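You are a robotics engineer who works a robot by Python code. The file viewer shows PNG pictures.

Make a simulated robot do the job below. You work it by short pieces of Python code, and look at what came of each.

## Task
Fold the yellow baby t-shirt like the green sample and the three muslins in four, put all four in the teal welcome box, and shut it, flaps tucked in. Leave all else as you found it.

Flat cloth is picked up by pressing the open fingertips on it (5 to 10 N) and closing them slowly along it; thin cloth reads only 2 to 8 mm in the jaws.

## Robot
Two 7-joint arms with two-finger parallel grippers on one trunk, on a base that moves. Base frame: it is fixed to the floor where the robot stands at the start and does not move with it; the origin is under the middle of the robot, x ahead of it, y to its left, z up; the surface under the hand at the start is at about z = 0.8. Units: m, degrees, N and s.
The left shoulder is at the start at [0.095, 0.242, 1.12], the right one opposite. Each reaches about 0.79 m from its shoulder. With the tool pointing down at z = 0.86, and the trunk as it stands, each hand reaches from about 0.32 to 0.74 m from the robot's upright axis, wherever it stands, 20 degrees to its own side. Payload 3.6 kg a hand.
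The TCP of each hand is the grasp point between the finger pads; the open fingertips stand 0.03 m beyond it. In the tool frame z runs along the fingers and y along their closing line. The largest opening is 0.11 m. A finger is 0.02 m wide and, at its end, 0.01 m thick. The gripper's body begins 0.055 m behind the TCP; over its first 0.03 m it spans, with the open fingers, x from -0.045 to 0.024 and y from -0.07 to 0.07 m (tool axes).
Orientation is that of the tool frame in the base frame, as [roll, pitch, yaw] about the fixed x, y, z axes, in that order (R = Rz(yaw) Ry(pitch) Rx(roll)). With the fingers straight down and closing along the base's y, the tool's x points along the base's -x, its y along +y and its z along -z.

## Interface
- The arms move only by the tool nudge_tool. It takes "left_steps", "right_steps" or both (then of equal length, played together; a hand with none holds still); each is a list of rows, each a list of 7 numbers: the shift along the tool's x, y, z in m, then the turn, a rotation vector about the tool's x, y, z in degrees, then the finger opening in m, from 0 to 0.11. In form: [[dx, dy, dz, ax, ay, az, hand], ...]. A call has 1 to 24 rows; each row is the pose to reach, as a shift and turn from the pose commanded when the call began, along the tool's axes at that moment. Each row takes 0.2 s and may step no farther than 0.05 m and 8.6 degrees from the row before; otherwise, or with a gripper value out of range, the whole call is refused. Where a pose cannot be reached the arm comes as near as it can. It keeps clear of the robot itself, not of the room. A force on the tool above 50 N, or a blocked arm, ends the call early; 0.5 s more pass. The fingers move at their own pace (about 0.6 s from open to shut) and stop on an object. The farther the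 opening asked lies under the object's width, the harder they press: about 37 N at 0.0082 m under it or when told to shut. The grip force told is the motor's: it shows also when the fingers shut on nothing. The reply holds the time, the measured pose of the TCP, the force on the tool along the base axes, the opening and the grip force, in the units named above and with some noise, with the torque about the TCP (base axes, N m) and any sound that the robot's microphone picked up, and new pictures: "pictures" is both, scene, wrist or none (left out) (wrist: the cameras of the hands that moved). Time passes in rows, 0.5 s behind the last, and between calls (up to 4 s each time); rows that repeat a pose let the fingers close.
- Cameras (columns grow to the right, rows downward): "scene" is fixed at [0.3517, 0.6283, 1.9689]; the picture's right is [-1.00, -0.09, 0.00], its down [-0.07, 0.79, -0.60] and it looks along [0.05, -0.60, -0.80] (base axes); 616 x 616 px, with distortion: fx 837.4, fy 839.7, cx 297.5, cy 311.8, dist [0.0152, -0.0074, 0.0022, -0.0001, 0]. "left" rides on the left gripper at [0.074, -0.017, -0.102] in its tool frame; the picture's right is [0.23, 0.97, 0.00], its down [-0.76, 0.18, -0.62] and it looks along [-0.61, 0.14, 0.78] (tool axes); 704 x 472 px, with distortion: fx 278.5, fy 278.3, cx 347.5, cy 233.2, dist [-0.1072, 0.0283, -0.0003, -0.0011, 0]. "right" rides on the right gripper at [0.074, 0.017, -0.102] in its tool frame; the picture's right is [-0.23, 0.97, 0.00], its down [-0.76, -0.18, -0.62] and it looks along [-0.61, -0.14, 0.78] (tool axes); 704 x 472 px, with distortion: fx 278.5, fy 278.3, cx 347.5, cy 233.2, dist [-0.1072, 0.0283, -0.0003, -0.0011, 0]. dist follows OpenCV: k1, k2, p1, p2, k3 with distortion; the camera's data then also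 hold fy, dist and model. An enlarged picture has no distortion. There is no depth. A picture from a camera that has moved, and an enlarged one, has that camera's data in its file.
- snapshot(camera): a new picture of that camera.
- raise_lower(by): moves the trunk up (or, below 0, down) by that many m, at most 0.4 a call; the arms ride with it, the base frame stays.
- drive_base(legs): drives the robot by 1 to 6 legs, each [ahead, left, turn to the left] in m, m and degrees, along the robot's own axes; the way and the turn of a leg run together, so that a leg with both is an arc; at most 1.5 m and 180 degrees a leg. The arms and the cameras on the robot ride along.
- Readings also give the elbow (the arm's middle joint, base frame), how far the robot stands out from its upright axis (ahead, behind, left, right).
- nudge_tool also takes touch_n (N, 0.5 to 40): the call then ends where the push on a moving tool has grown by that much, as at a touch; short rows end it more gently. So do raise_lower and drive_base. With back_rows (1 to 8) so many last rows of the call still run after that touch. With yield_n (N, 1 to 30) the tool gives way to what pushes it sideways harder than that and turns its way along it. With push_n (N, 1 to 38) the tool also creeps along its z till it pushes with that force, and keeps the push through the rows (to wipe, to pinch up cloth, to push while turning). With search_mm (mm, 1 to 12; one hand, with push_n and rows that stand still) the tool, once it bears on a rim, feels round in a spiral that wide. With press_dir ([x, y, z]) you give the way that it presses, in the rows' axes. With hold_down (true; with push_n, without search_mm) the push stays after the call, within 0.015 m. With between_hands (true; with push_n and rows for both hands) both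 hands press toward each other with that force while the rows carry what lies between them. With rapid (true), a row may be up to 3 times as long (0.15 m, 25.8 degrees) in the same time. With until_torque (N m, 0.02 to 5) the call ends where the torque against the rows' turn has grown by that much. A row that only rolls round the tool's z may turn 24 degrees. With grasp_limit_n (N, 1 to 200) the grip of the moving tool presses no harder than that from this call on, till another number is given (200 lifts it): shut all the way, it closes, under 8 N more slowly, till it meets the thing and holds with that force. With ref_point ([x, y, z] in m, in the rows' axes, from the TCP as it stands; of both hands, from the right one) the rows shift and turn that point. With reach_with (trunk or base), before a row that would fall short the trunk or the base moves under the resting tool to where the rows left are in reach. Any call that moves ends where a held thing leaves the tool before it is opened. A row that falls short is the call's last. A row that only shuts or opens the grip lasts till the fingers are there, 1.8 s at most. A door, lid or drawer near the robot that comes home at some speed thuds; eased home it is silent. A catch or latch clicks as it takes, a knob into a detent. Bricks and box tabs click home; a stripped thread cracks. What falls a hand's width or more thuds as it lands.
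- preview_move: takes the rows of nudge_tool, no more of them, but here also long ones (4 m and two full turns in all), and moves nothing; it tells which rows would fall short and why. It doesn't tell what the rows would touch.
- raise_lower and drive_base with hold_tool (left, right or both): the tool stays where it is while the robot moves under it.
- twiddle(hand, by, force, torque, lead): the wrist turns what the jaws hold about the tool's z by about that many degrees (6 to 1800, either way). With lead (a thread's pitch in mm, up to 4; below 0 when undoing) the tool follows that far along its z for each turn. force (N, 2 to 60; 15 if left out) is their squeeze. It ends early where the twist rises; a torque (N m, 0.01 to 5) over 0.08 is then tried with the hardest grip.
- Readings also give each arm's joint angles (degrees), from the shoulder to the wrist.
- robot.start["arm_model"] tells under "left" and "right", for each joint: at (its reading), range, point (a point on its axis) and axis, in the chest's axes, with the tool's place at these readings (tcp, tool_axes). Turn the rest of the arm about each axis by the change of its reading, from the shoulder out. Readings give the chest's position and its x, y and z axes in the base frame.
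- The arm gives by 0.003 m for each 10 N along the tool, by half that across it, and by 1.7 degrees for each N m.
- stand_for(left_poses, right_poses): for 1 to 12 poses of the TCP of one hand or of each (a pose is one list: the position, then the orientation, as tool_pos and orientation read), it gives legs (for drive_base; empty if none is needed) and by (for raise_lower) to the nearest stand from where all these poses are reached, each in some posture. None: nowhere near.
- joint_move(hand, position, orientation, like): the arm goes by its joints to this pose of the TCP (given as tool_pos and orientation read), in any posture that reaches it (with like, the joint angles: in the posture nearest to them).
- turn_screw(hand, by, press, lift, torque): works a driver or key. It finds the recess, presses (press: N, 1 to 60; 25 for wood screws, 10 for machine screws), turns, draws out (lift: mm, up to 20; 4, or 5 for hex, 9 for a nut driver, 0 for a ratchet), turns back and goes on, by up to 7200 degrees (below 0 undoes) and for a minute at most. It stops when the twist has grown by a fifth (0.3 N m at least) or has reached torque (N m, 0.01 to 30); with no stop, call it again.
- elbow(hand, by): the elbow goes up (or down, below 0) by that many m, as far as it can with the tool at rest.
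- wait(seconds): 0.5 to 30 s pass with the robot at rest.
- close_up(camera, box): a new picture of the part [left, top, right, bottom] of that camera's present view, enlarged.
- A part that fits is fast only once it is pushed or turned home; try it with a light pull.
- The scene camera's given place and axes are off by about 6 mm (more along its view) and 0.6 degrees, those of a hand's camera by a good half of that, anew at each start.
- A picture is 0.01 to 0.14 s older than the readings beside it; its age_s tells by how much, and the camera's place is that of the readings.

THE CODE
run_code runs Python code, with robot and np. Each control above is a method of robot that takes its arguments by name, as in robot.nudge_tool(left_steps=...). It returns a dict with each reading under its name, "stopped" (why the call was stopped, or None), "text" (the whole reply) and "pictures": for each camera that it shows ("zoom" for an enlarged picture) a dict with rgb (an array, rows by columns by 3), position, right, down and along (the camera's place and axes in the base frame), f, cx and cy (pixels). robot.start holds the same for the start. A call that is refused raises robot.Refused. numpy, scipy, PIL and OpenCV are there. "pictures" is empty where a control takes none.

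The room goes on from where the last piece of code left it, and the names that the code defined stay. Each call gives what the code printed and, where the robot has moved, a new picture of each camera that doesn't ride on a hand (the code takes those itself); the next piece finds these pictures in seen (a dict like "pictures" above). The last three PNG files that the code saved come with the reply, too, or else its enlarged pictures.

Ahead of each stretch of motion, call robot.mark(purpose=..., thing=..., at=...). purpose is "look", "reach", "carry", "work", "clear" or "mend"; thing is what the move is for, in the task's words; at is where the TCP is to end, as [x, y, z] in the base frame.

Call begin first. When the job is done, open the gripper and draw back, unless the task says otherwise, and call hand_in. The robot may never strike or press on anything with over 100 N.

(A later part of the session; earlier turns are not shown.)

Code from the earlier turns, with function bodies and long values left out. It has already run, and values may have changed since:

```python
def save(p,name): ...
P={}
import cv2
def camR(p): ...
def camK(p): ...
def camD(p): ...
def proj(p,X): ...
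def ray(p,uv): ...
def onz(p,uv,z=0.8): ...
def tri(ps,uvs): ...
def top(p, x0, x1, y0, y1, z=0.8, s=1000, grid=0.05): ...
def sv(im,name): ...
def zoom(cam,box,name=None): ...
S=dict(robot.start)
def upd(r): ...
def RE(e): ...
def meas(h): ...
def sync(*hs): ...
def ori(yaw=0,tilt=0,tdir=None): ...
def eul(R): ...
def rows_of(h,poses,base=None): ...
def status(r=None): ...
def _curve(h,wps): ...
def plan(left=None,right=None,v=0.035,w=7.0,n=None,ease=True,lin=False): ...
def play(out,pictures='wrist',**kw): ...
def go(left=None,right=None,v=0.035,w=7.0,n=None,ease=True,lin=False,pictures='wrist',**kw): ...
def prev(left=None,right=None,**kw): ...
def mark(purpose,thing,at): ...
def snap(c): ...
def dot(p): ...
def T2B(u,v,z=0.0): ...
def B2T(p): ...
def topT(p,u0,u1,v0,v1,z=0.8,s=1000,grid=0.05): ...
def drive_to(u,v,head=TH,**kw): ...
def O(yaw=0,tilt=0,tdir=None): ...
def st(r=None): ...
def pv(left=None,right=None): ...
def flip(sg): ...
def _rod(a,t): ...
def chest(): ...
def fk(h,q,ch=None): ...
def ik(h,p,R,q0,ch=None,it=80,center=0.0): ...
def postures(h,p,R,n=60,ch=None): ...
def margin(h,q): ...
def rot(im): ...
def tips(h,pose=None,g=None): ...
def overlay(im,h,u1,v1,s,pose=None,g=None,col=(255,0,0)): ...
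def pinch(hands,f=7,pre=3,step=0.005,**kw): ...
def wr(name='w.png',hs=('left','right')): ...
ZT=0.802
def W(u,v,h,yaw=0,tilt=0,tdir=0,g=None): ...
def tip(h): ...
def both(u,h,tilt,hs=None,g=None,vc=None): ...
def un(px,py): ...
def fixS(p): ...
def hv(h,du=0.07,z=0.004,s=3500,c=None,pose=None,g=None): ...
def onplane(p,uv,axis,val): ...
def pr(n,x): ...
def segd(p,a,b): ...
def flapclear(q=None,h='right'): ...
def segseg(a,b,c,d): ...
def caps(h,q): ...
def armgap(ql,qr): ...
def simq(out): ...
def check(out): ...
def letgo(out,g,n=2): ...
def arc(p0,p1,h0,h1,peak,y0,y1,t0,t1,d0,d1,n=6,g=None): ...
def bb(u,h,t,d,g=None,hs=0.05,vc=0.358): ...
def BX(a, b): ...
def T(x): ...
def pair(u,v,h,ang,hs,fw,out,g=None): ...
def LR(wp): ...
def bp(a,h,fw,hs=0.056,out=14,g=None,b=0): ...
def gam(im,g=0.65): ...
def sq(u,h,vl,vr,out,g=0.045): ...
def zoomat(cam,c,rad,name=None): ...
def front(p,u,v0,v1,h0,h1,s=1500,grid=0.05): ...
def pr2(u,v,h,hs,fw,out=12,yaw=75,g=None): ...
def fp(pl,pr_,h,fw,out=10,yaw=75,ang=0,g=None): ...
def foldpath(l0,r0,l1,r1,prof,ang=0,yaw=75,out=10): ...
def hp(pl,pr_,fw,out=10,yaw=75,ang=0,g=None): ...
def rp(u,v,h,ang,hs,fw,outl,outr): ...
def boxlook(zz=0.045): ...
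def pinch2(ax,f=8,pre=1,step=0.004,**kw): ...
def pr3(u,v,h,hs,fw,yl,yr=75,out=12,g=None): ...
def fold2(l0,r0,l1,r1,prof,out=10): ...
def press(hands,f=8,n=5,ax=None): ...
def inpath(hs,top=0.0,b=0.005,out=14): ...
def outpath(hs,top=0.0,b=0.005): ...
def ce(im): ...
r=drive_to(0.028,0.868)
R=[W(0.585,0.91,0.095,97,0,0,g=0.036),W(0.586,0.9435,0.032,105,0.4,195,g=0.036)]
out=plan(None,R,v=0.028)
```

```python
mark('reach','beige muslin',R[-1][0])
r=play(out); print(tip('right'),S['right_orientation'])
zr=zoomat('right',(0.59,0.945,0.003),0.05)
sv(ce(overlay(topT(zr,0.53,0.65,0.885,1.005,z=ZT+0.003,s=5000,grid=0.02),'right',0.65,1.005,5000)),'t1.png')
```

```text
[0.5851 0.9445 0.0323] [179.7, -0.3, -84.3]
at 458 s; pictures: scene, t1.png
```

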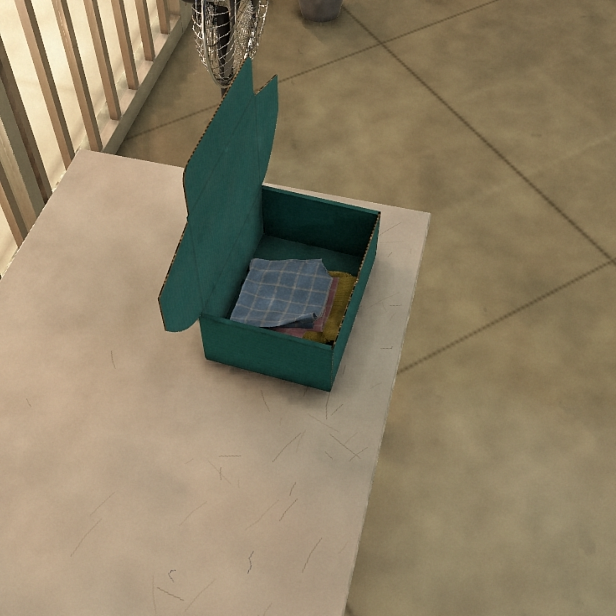

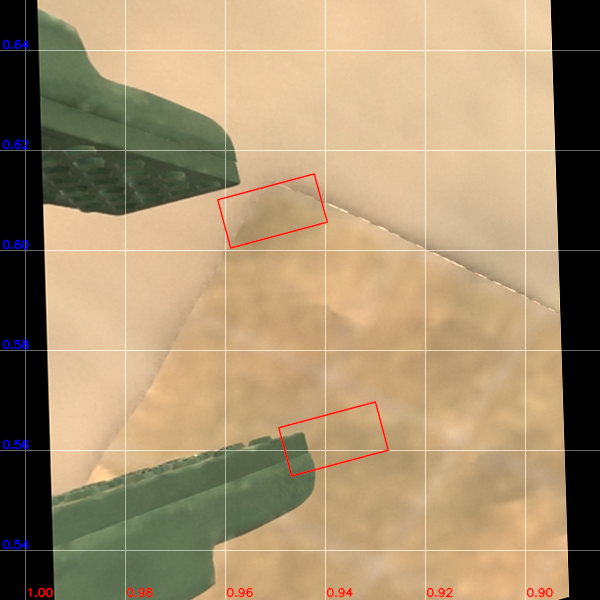

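```python
R=[W(0.5835,0.943,0.016,105,0.4,195,g=0.036),W(0.583,0.9428,0.0075,105,0.4,195,g=0.036)]
mark('reach','beige muslin',R[-1][0])
r=go(right=R,v=0.015); print(tip('right'),S['right_wrist_force'],S['right_orientation'])
res=press(['right'],9,n=5)
```

```text
[0.5826 0.944  0.0072] [-0.3, -0.2, 0.0] [179.8, -0.3, -84.4]
right dF [-0.2 -0.1 -9.8] dM [ 0.086 -0.052  0.01 ] share -0.38 [-179.9, 0.0, -84.3] [0.5833 0.9443 0.0014]
at 460 s; pictures: scene
```

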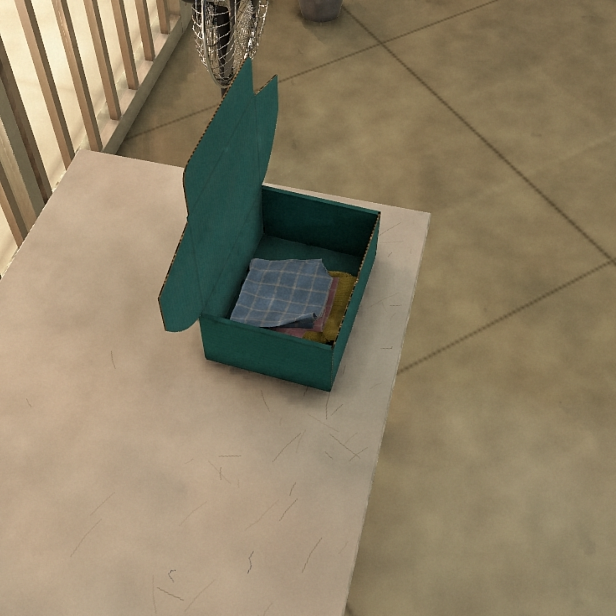

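```python
r=pinch2({'right':0.18},f=9); st(r); print(tip('right'))
snap('left'); wr()
```

```text
["right joints allow a turn about the tool's z of: [180.0, -160.0]"]
left uvz [0.4135 0.9996 0.9189] [-176.7, 3.4, 122.1] F [-0.6, 0.3, -0.4] open 0.0018 gf 37.2 q [115.8, 40.5, -107.7, 129.9, 117.9, -85.5, 63.3]
right uvz [0.5832 0.9444 0.8333] [179.9, 0.1, -84.4] F [0.5, -0.2, 9.6] open 0.0021 gf 15.6 q [77.6, -11.9, -64.5, 51.3, 92.7, -119.0, -8.9]
t 467.4 base uv [0.0301 0.8713] -9.2 chest [0.103 0.87  1.125]
[0.5831 0.9444 0.0013]
at 467 s; pictures: scene, w.png
```

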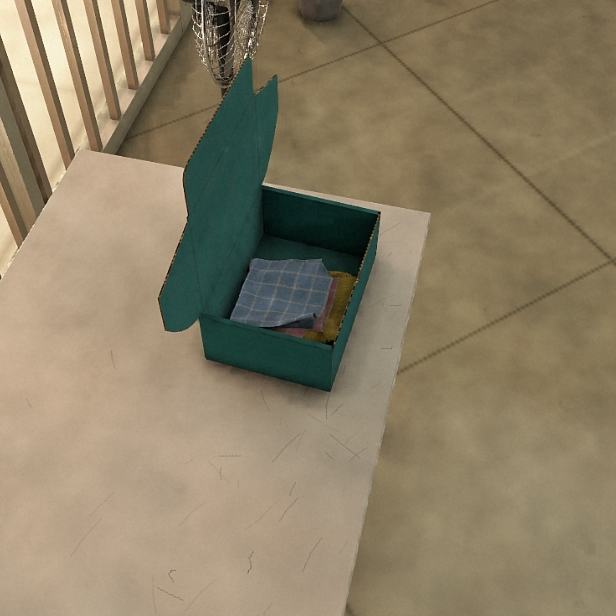

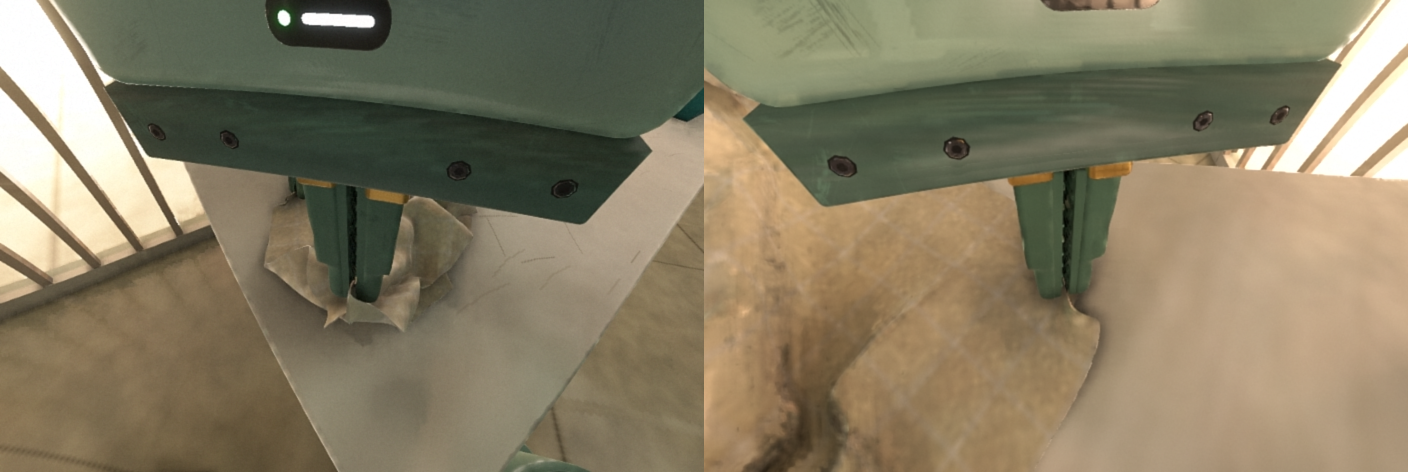

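```python
f=pr2(0.46,0.872,0.365,0.1175,10,yaw=65)
L=[W(0.418,0.998,0.12,-52,6,-80),W(0.435,0.998,0.25,-58,11,-60),f[0]]
R=[W(0.578,0.915,0.085,98,2,60),W(0.53,0.82,0.24,80,9,55),f[1]]
out=plan(L,R,v=0.03); check(out); prev(L,R,v=0.03)
print([round(float(np.linalg.norm(a[0]-b[0])),3) for a,b in zip(out['left'],out['right'])])
```

```text
arm gap (np.float64(0.056), 8, 5) row 3 flap 0.426 ikerr 0.0002
16 rows: every row is in reach
[0.193, 0.189, 0.186, 0.185, 0.186, 0.189, 0.192, 0.198, 0.204, 0.21, 0.216, 0.222, 0.228, 0.235, 0.243, 0.247]
at 467 s; pictures: scene
```

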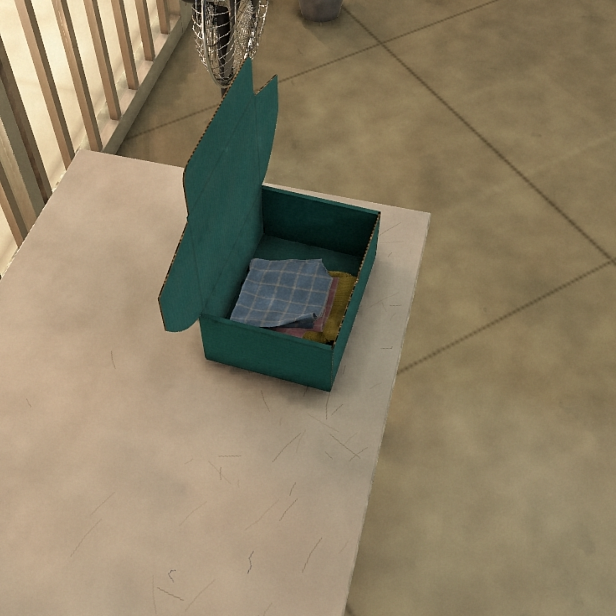

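```python
mark('carry','beige muslin',f[0][0])
r=play(out); st(r); print(tip('left'),tip('right'))
wr()
zl=zoom('left',[703-520,471-460,703-240,471-170]); zr=zoom('right',[703-460,471-460,703-180,471-170])
sv(np.hstack([ce(rot(zl['rgb'])[:470]),ce(rot(zr['rgb'])[:470])]),'z2.png')
```

```text
["left joints allow a turn about the tool's z of: [240.0, -150.0]", "right joints allow a turn about the tool's z of: [150.0, -240.0]"]
left uvz [0.4538 0.996  1.1957] [176.0, 15.3, 105.1] F [-1.3, -2.0, -0.5] open 0.0018 gf 37.1 q [143.2, 40.1, -90.5, 107.8, 157.9, -108.6, 41.6]
right uvz [0.4548 0.7492 1.193 ] [-176.0, 14.9, -123.5] F [0.0, 2.4, -0.1] open 0.0021 gf 15.1 q [124.4, 36.6, -67.0, 107.8, 160.0, -130.0, 61.6]
t 471.1 base uv [0.0301 0.8713] -9.2 chest [0.104 0.87  1.126]
[0.459  0.9897 0.3648] [0.4599 0.7554 0.3621]
at 472 s; pictures: scene, w.png, z2.png
```

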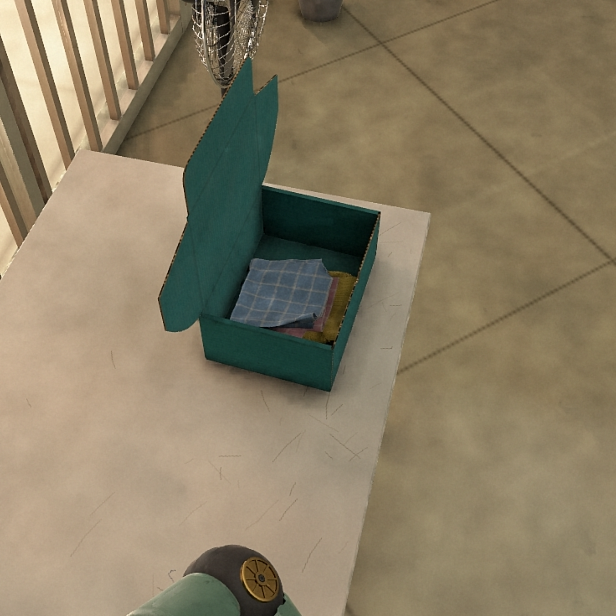

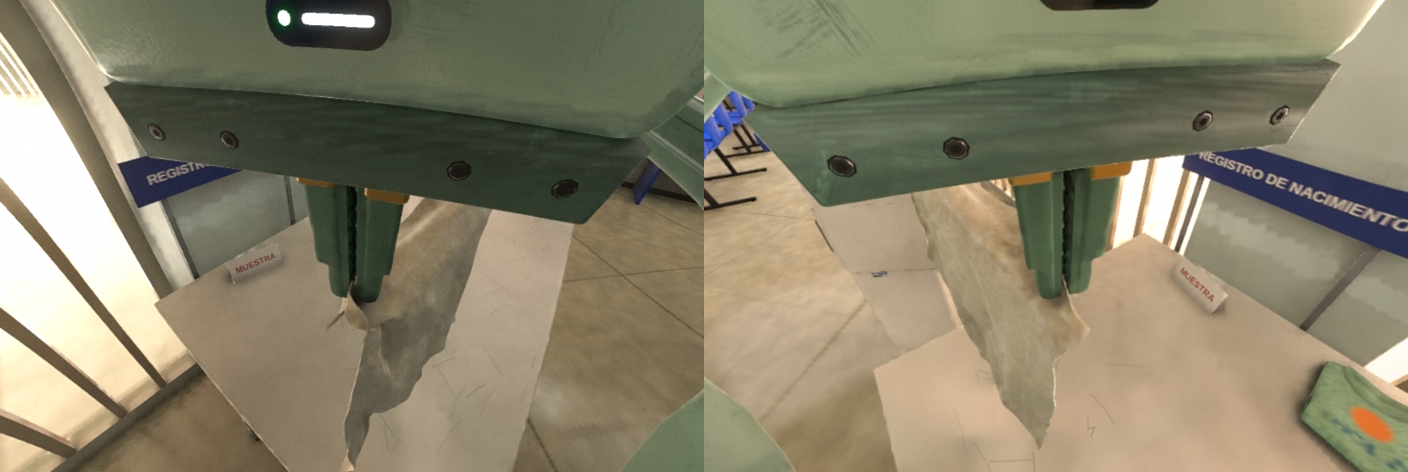

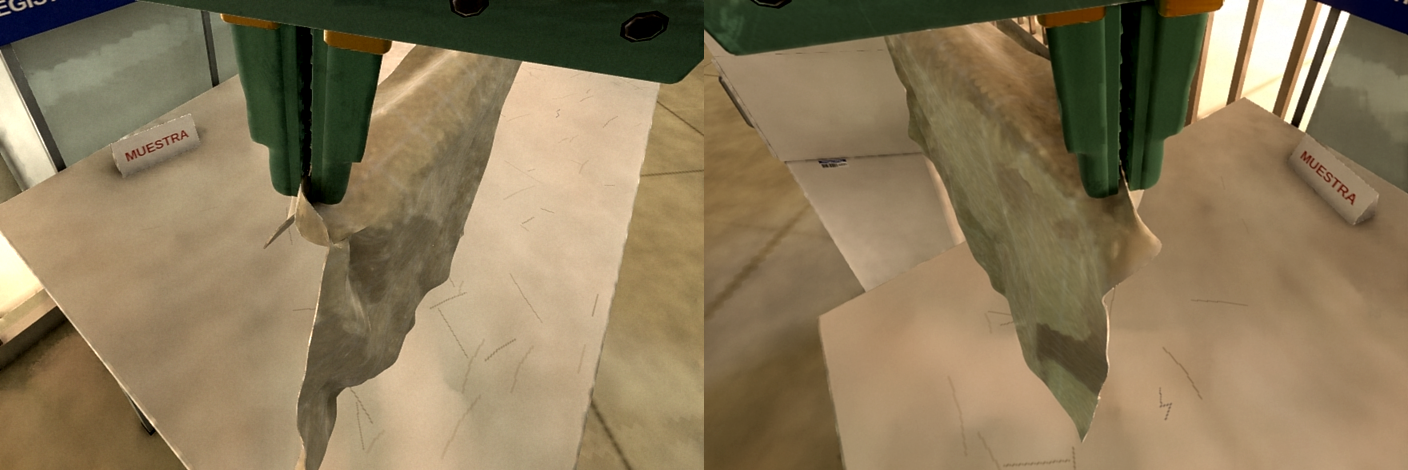

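```python
mark('carry','beige muslin',T2B(0.455,0.55,1.195))
r=drive_to(0.028,0.425); st(r); print(tip('left'),tip('right'))
z=zoom('scene',[60,380,380,616],'z1.png')
VM=0.425; HM=0.117
seq=[pr2(0.58,VM,0.35,HM,14,yaw=65),pr2(0.665,VM,0.315,HM,14,yaw=65),pr2(0.655,VM,0.268,HM,12,yaw=65),pr2(0.545,VM,0.18,HM,8,yaw=65),pr2(0.435,VM,0.09,HM,5,yaw=65),pr2(0.385,VM,0.07,HM,3,yaw=65)]
L,R=LR(seq)
out=plan(L,R,v=0.028); check(out); prev(L,R,v=0.028)
fo=[pr2(0.425,VM,0.11,HM,3,yaw=65),pr2(0.48,VM,0.126,HM,0,yaw=65),pr2(0.545,VM,0.098,HM,-6,yaw=65),pr2(0.59,VM,0.045,HM,-12,yaw=65),pr2(0.61,VM,0.016,HM,-14,yaw=65)]
L2,R2=LR(fo); check(plan(L+L2,R+R2))
r=pv([(p,R_,0.0) for p,R_,g in L+L2],[(p,R_,0.0) for p,R_,g in R+R2])
```

```text
left uvz [0.4526 0.5422 1.1965] [175.9, 15.2, 105.2] F [-0.6, -2.7, -0.5] open 0.0018 gf 37.2 q [143.3, 40.1, -90.5, 107.7, 157.9, -108.7, 41.5]
right uvz [0.4537 0.295  1.1925] [-176.1, 15.0, -123.3] F [-0.3, 2.2, -0.1] open 0.0021 gf 14.9 q [124.3, 36.6, -67.0, 107.8, 160.0, -130.0, 61.5]
t 474.9 base uv [0.0297 0.4165] -9.0 chest [0.103 0.416 1.126]
[0.4578 0.5359 0.3656] [0.4587 0.3012 0.3616]
arm gap (np.float64(0.147), 8, 8) row 2 flap 0.078 ikerr 0.0
23 rows: every row is in reach
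arm gap (np.float64(0.145), 8, 8) row 24 flap 0.063 ikerr 0.0001
every row is in reach
at 476 s; pictures: scene, z1.png
```

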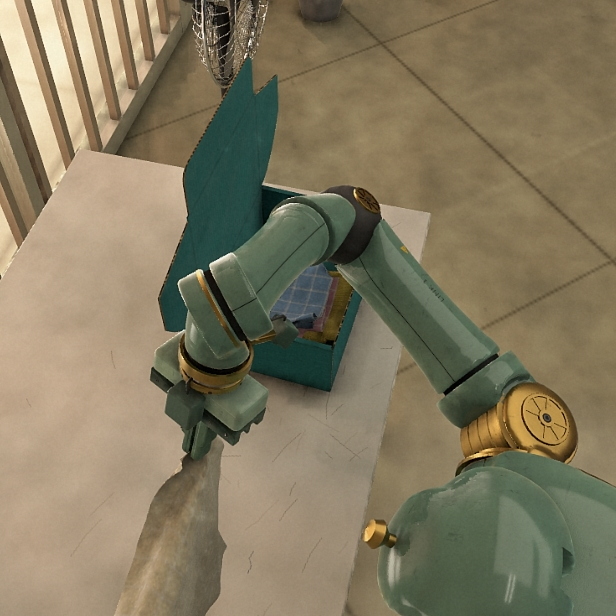

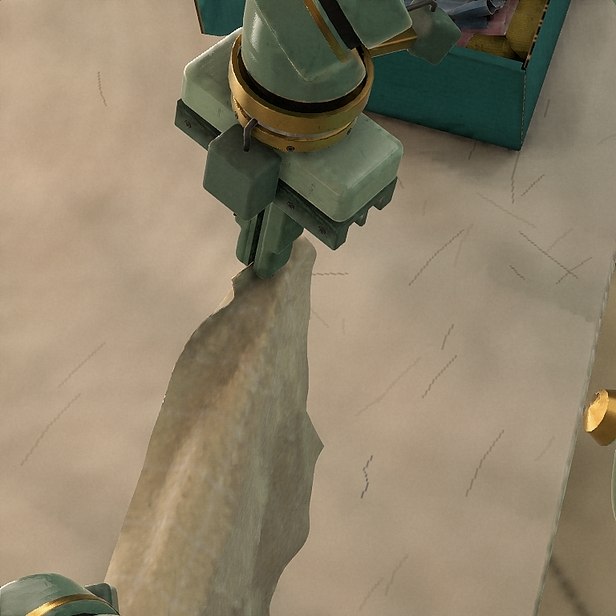

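```python
mark('work','beige muslin',L[-1][0])
r=play(out); st(r); print(tip('left'),tip('right'))
wr()
a=topT(P['right'],0.33,0.70,0.23,0.62,z=ZT+0.002,s=1700,grid=0.05)
b=topT(P['left'],0.33,0.70,0.23,0.62,z=ZT+0.002,s=1700,grid=0.05)
sv(ce(np.hstack([b,a])),'t2.png')
z=zoom('scene',[30,460,290,616]); zs=fixS(z)
sv(ce(topT(zs,0.33,0.70,0.20,0.45,z=ZT+0.002,s=1800,grid=0.05)),'t1.png')
```

```text
["left joints allow a turn about the tool's z of: [230.0, -120.0]", "right joints allow a turn about the tool's z of: [110.0, -260.0]"]
left uvz [0.3831 0.5497 0.9012] [-177.6, 12.3, 106.2] F [-0.1, -1.4, -0.1] open 0.0018 gf 37.2 q [104.6, 48.5, -101.3, 139.3, 104.6, -83.6, 51.0]
right uvz [0.3835 0.3037 0.9016] [177.8, 12.2, -124.4] F [-0.4, 1.7, -0.1] open 0.0021 gf 16.0 q [73.1, 42.6, -68.0, 138.6, 112.4, -115.9, 63.2]
t 481.1 base uv [0.0297 0.417 ] -9.0 chest [0.102 0.418 1.126]
[0.3847 0.5434 0.0699] [0.3851 0.3099 0.0703]
at 481 s; pictures: scene, w.png, t2.png, t1.png
```

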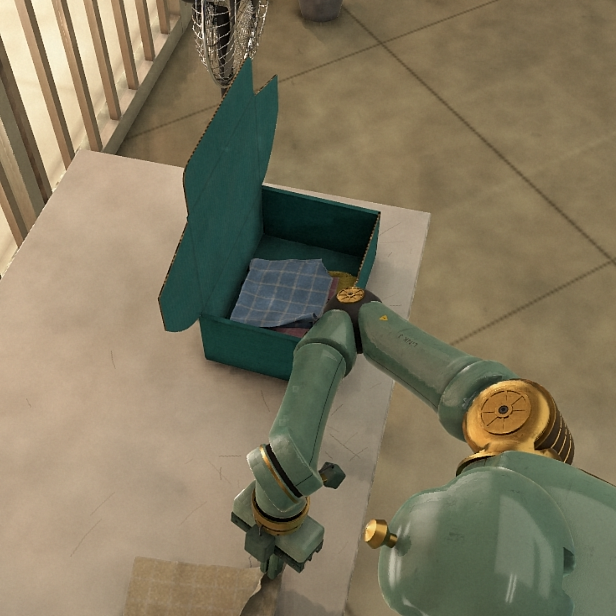

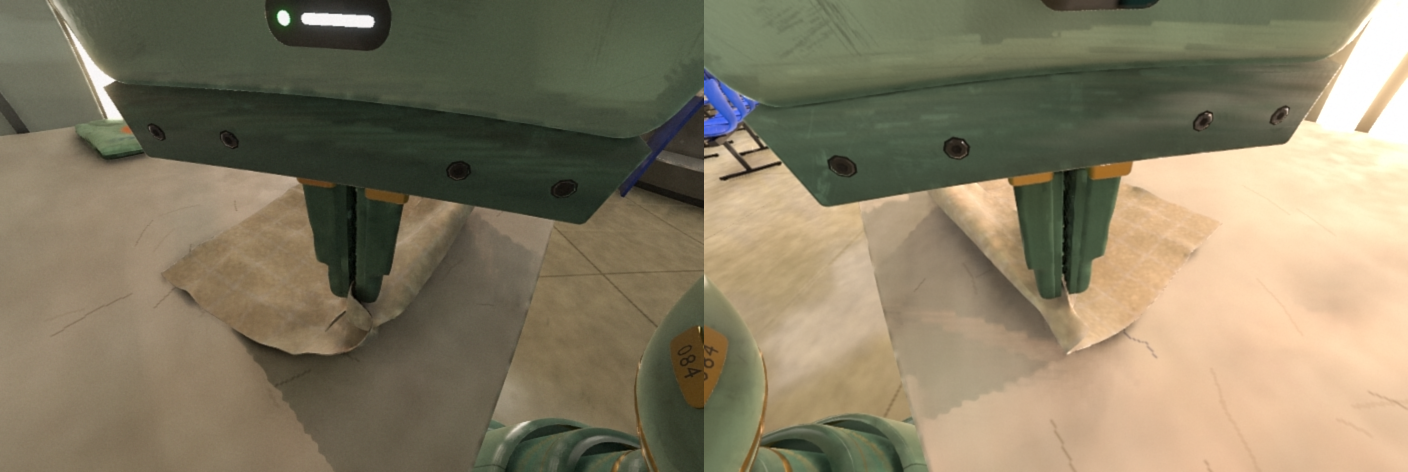

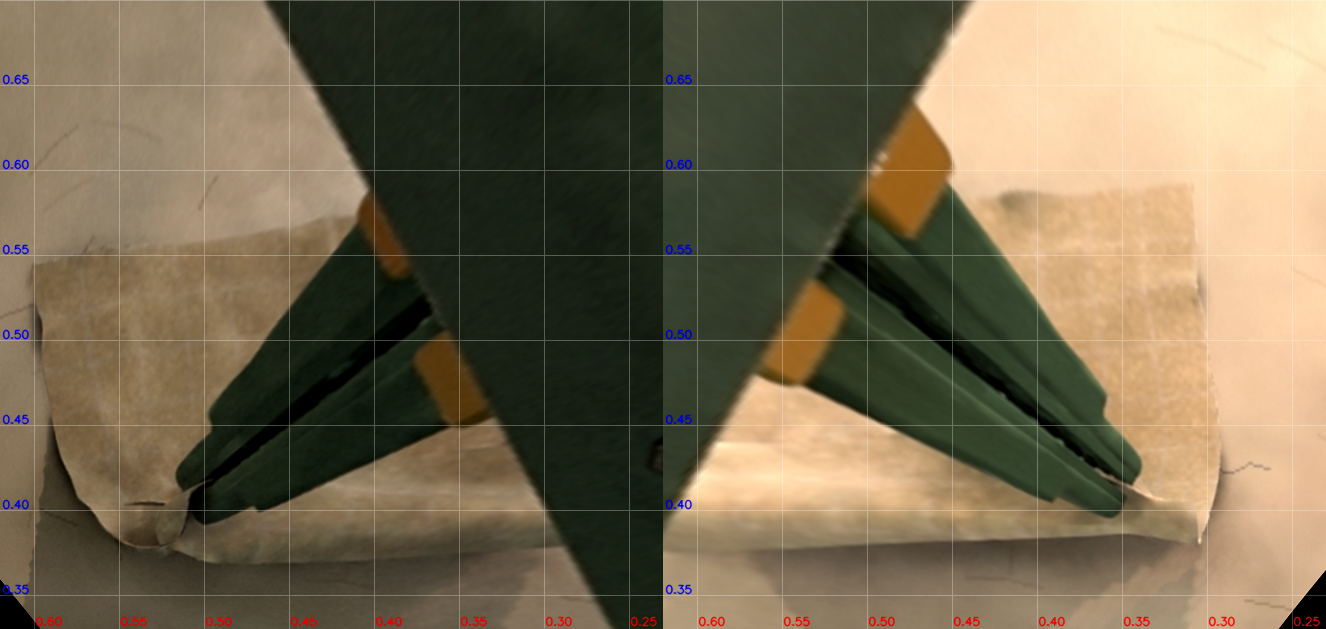

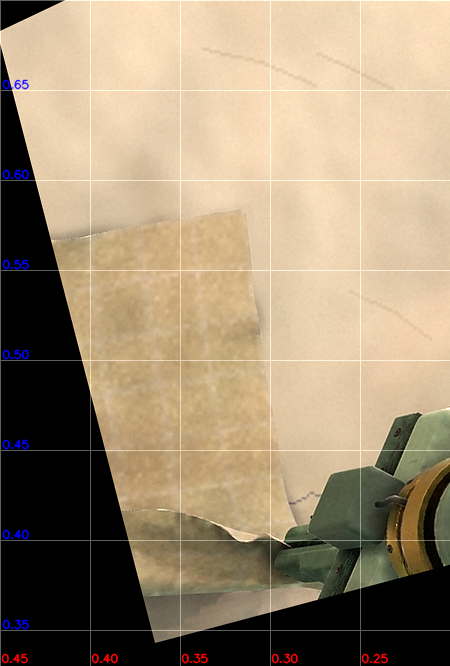

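```python
zl=zoom('left',[703-420,471-370,703-150,471-200]); zr=zoom('right',[703-530,471-370,703-290,471-180])
def clahe(im):
    g=cv2.cvtColor(im,cv2.COLOR_RGB2LAB); g[...,0]=cv2.createCLAHE(3.0,(6,6)).apply(g[...,0]); return cv2.cvtColor(g,cv2.COLOR_LAB2RGB)
def bl(im):
    f=im.astype(np.float32); r_=f[...,2]/(f.sum(-1)+1); r_=cv2.GaussianBlur(r_,(0,0),2.0); r_=r_-cv2.GaussianBlur(r_,(0,0),14)
    return np.repeat(np.clip(128+r_*12000,0,255).astype(np.uint8)[...,None],3,-1)
A=np.hstack([rot(zl['rgb'])[:470],rot(zr['rgb'])[:470]])
sv(np.vstack([clahe(A),bl(A)]),'z2.png')
```

```text
at 481 s; pictures: z2.png
```

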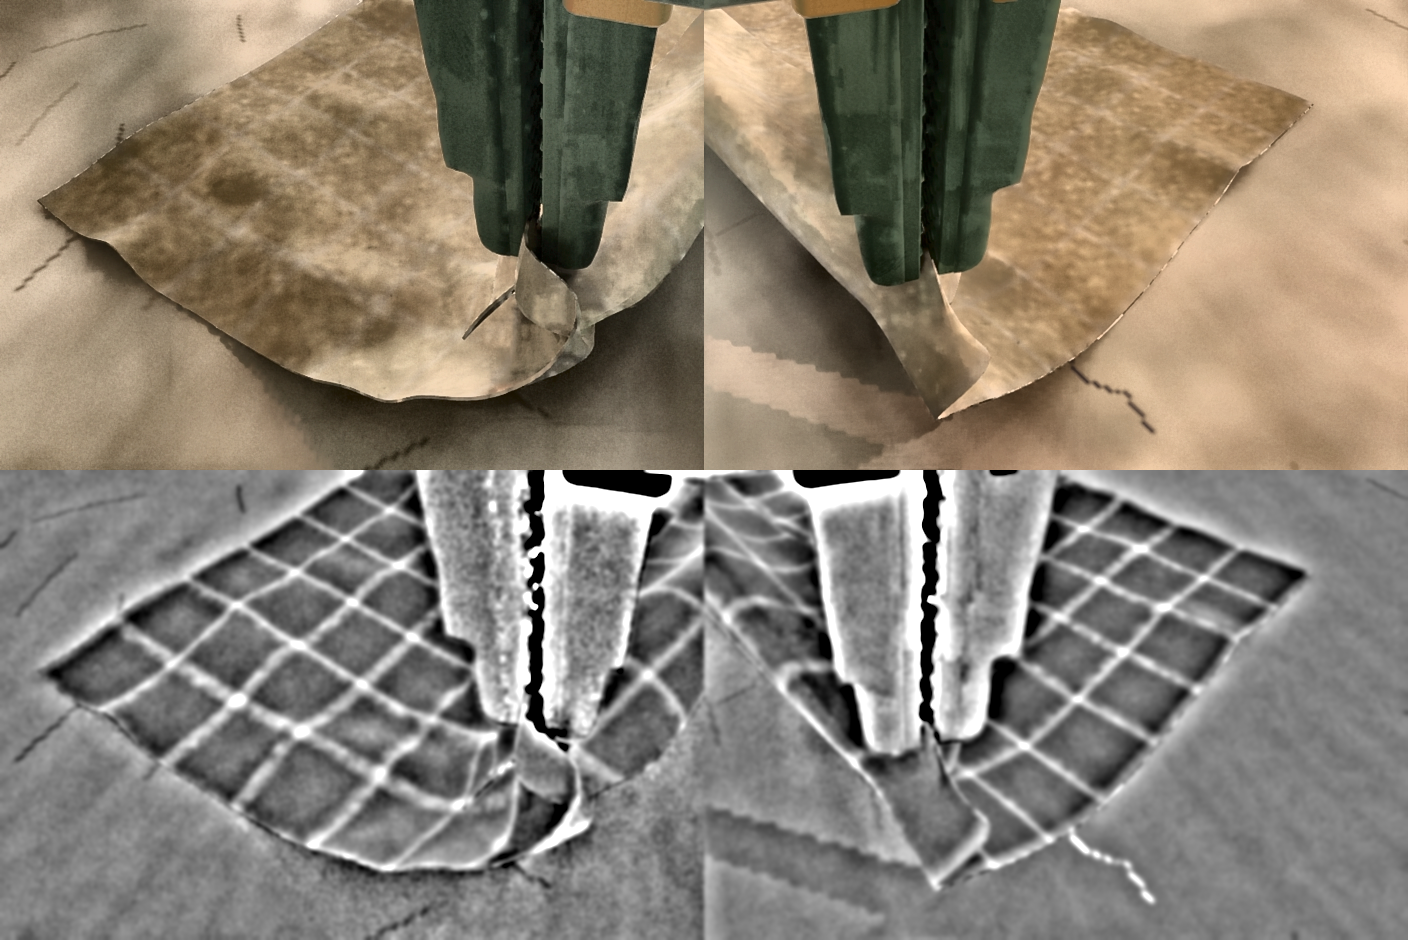

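```python
L,R=fold2((0.385,0.5434),(0.385,0.3099),(0.504,0.567),(0.550,0.3395),[(0.25,0.090,0,-63,67),(0.55,0.085,-8,-61,69),(0.85,0.046,-17,-59,71),(1,0.015,-22,-58,72)])
out=plan(L,R,v=0.02); check(out); prev(L,R,v=0.02)
mark('work','beige muslin',L[-1][0])
r=play(out); st(r); print(tip('left'),tip('right'))
wr()
a=topT(P['right'],0.36,0.64,0.26,0.63,z=ZT+0.004,s=1900,grid=0.05)
b=topT(P['left'],0.36,0.64,0.26,0.63,z=ZT+0.004,s=1900,grid=0.05)
sv(ce(np.hstack([b,a])),'t2.png')
```

```text
arm gap (np.float64(0.132), 8, 8) row 9 flap 0.081 ikerr 0.0
12 rows: every row is in reach
["left joints allow a turn about the tool's z of: [230.0, -180.0]", "right joints allow a turn about the tool's z of: [180.0, -210.0]"]
left uvz [0.5153 0.5729 0.8438] [-156.2, -2.9, 111.9] F [0.1, -1.7, 0.3] open 0.0018 gf 37.0 q [97.1, 33.6, -101.8, 85.9, 140.3, -97.8, 19.7]
right uvz [0.5608 0.3354 0.8445] [156.0, 2.6, -118.0] F [-0.5, 1.5, 0.3] open 0.0021 gf 15.0 q [77.7, 15.5, -65.9, 66.3, 131.4, -129.4, 23.1]
t 484.1 base uv [0.0264 0.4224] -8.7 chest [0.103 0.418 1.126]
[0.5042 0.5678 0.0144] [0.5496 0.3405 0.0151]
at 484 s; pictures: scene, w.png, t2.png
```

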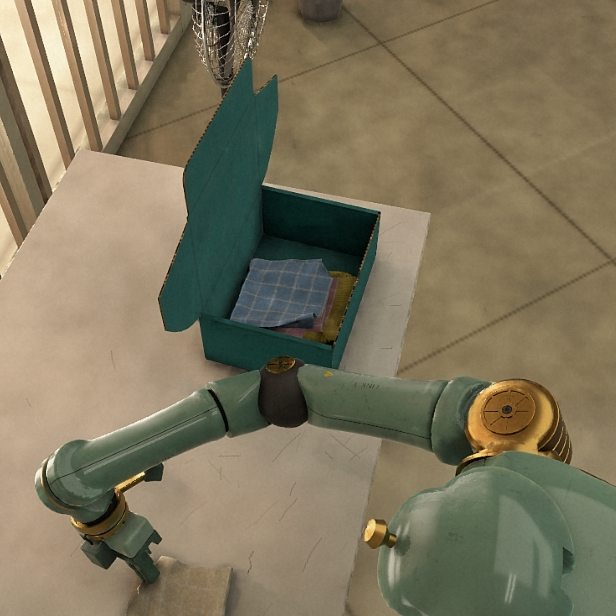

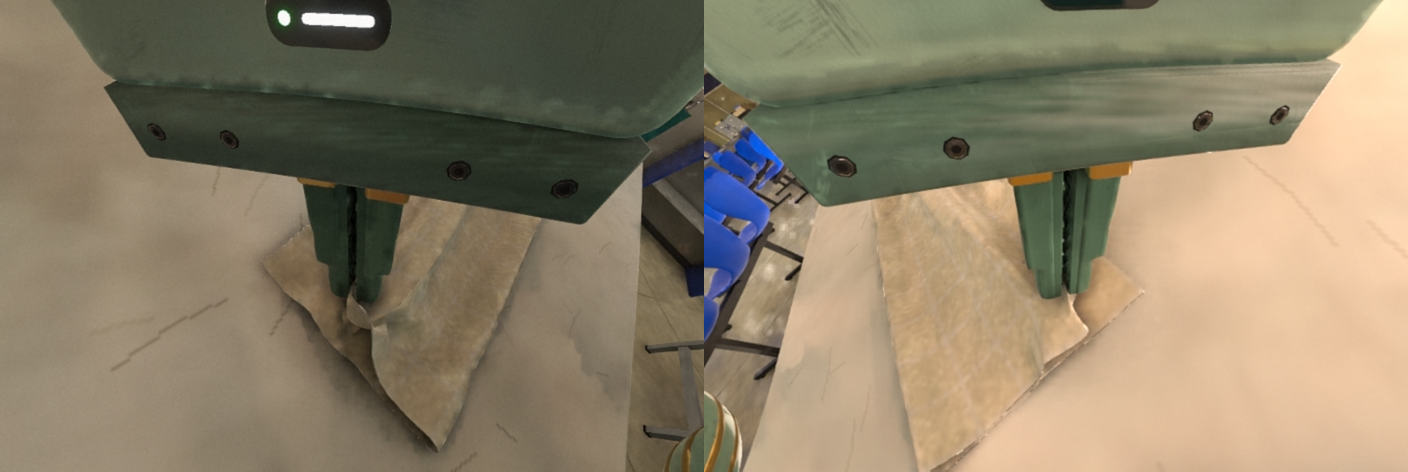

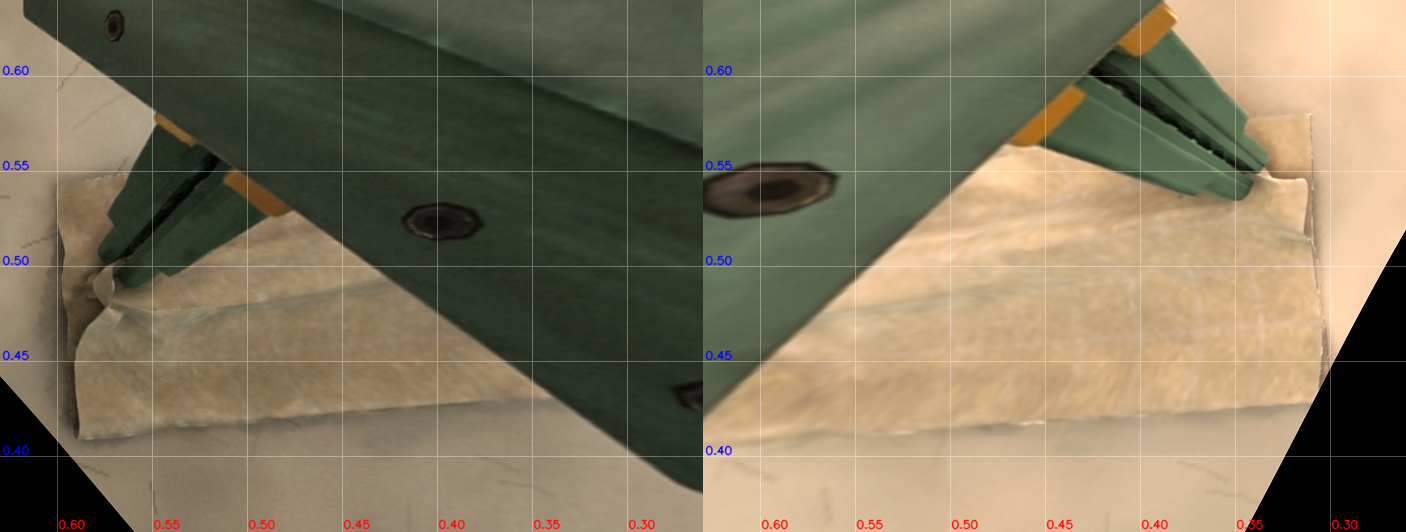

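```python
L=[W(0.508,0.568,0.04,-59,22,-152,g=0.022),W(0.515,0.56,0.085,-68,16,-145,g=0.03)]
R=[W(0.554,0.339,0.04,71,22,152,g=0.022),W(0.545,0.345,0.085,62,13,140,g=0.03)]
out=letgo(plan(L,R,v=0.025,w=7.5),0.02,3); check(out)
mark('clear','beige muslin',L[-1][0])
r=play(out); print(tip('left'),tip('right'),S['robot x, y, heading'])
wr()
a=topT(P['right'],0.36,0.64,0.26,0.63,z=ZT+0.004,s=1900,grid=0.05)
b=topT(P['left'],0.36,0.64,0.26,0.63,z=ZT+0.004,s=1900,grid=0.05)
sv(ce(np.hstack([b,a])),'t2.png')
```

```text
arm gap (np.float64(0.114), 8, 8) row 6 flap 0.08 ikerr 0.0002
[0.5148 0.5609 0.0851] [0.545  0.3465 0.085 ] [0.0943, 0.4126, -8.7]
at 487 s; pictures: scene, w.png, t2.png
```

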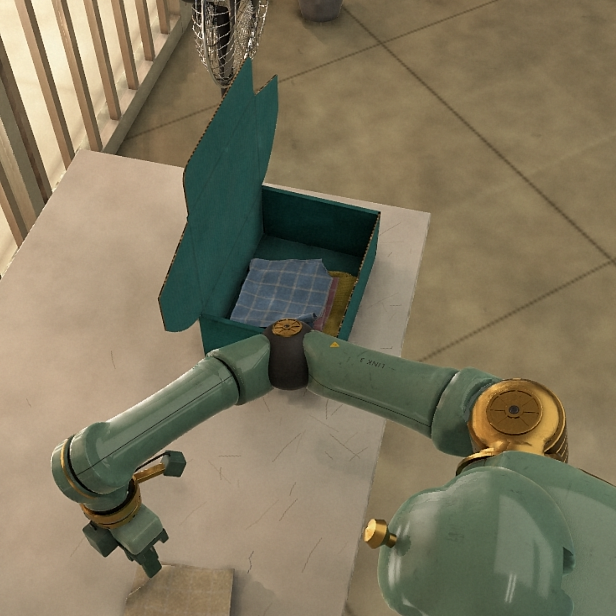

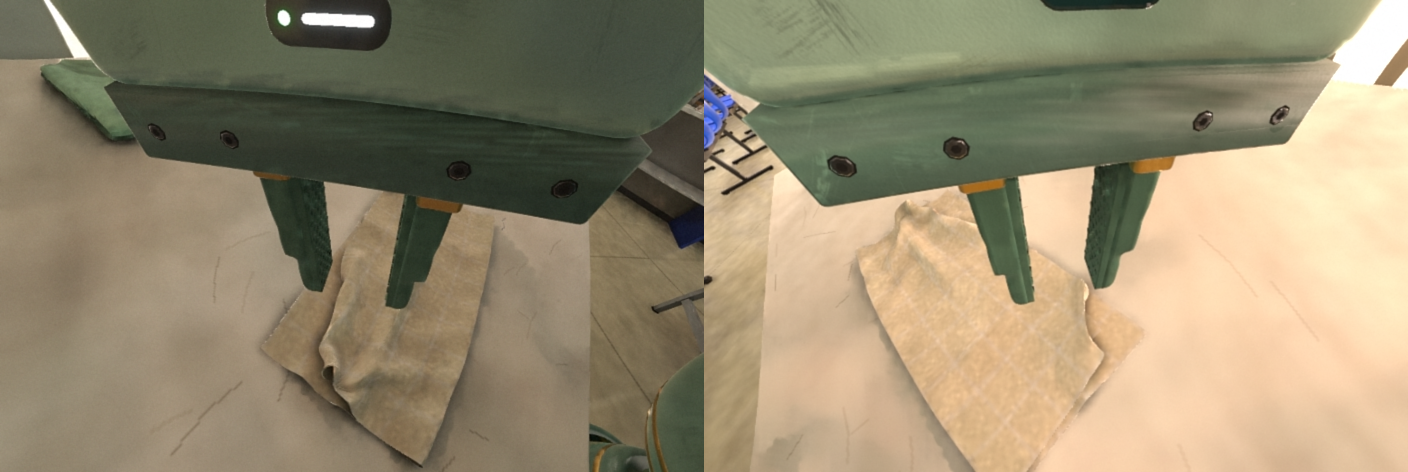

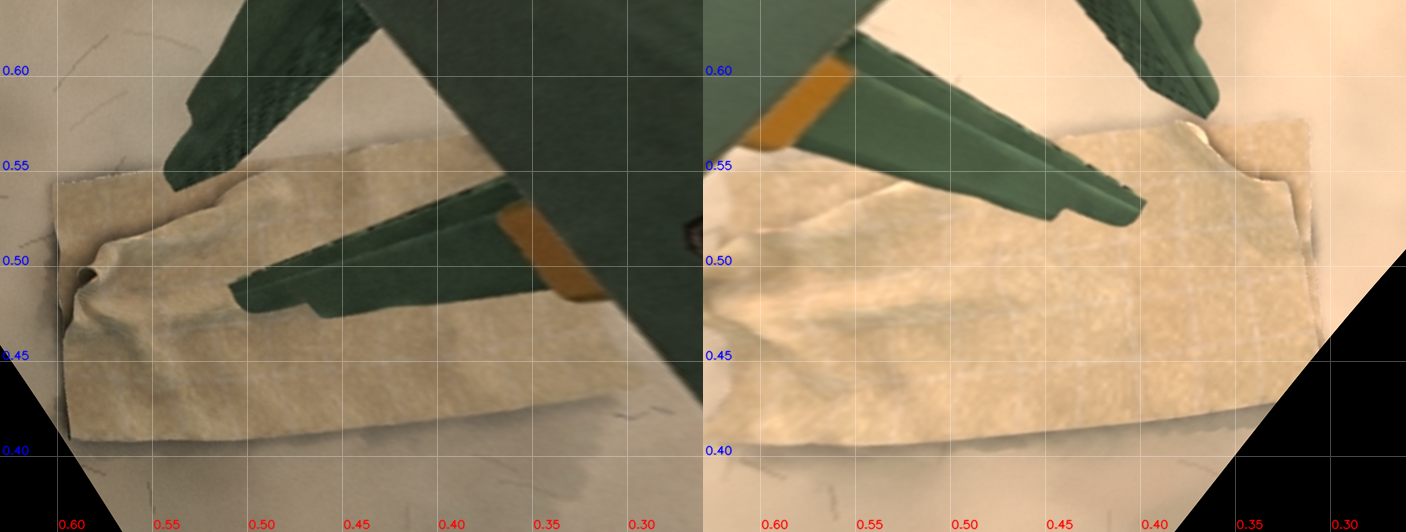

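```python
zl=zoom('left',[703-420,471-440,703-230,471-280]); zr=zoom('right',[703-470,471-420,703-300,471-260])
A=np.hstack([rot(zl['rgb'])[:470],rot(zr['rgb'])[:470]])
sv(np.vstack([clahe(A),bl(A)]),'z2.png')
a=topT(P['right'],0.38,0.62,0.28,0.62,z=ZT+0.004,s=2000,grid=0.05)
b=topT(P['left'],0.38,0.62,0.28,0.62,z=ZT+0.004,s=2000,grid=0.05)
sv(bl(np.hstack([b,a])),'t2.png')
```

```text
at 487 s; pictures: z2.png, t2.png
```

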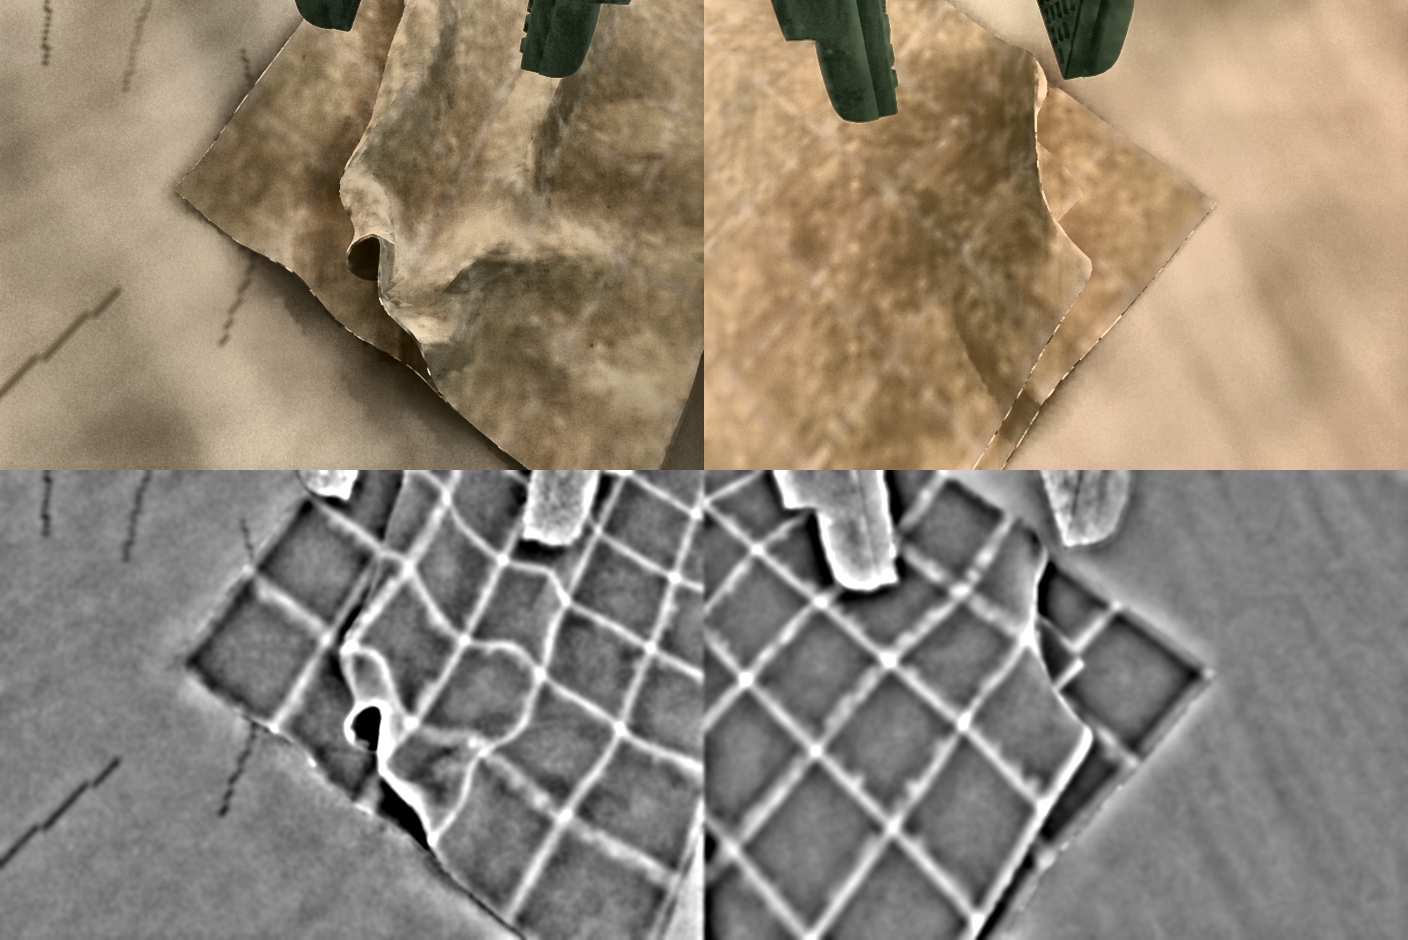

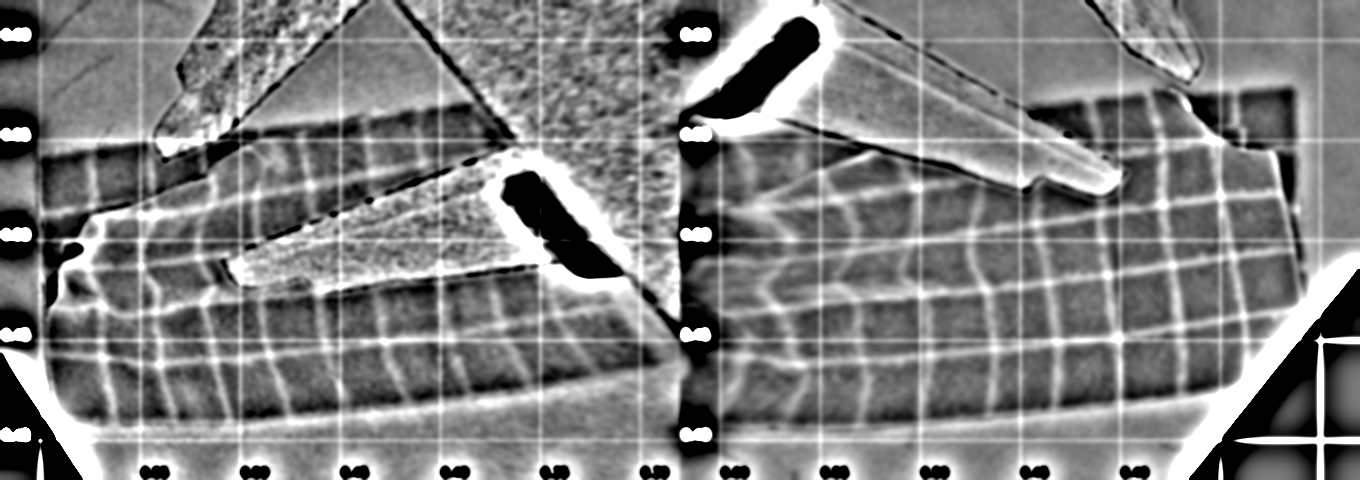

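```python
L=[W(0.545,0.52,0.10,-120,10,-160,g=0.04),W(0.548,0.478,0.07,-168,10,186,g=0.044),W(0.543,0.466,0.03,-174,10,186,g=0.044)]
R=[W(0.47,0.375,0.10,30,10,40,g=0.04),W(0.43,0.44,0.07,9,16,6,g=0.044),W(0.43,0.455,0.033,6,16,6,g=0.044)]
out=plan(L,R,v=0.03,w=7.8); check(out); prev(L,R,v=0.03,w=7.8)
```

```text
arm gap (np.float64(0.021), 8, 8) row 15 flap 0.083 ikerr 0.0002
16 rows: every row is in reach
at 487 s; pictures: scene
```

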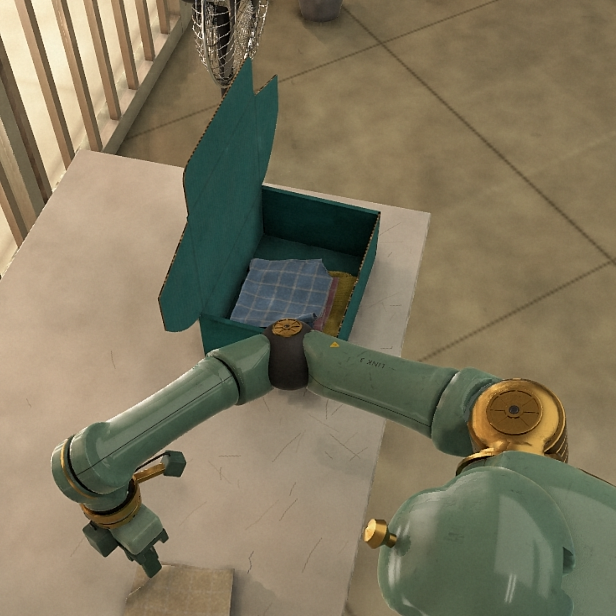

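```python
mark('reach','beige muslin',L[-1][0])
r=play(out); st(r); print(tip('left'),tip('right'))
wr()
a=overlay(bl(topT(P['right'],0.38,0.61,0.29,0.63,z=ZT+0.003,s=2000,grid=0.05)),'right',0.61,0.63,2000)
b=overlay(bl(topT(P['left'],0.38,0.61,0.29,0.63,z=ZT+0.003,s=2000,grid=0.05)),'left',0.61,0.63,2000)
a2=overlay(topT(P['right'],0.38,0.61,0.29,0.63,z=ZT+0.003,s=2000,grid=0.05),'right',0.61,0.63,2000)
b2=overlay(topT(P['left'],0.38,0.61,0.29,0.63,z=ZT+0.003,s=2000,grid=0.05),'left',0.61,0.63,2000)
sv(np.vstack([np.hstack([b2,a2]),np.hstack([b,a])]),'t2.png')
```

```text
["left joints allow a turn about the tool's z of: [120.0, -280.0]", "right joints allow a turn about the tool's z of: [30.0, -320.0]"]
left uvz [0.5479 0.4671 0.8614] [-180.0, 10.3, -3.4] F [-0.7, 0.3, -0.3] open 0.0439 gf 0.0 q [85.6, 14.3, -78.6, 78.2, 123.6, -120.4, -70.6]
right uvz [0.4224 0.4557 0.863 ] [-179.8, 15.9, 176.7] F [-0.5, -0.1, 0.1] open 0.0424 gf 0.0 q [90.5, 7.0, -94.6, 113.7, 98.7, -113.2, 138.5]
t 490.8 base uv [0.0264 0.4223] -8.7 chest [0.103 0.418 1.125]
[0.5426 0.4665 0.0299] [0.4306 0.4564 0.0321]
at 491 s; pictures: scene, w.png, t2.png
```

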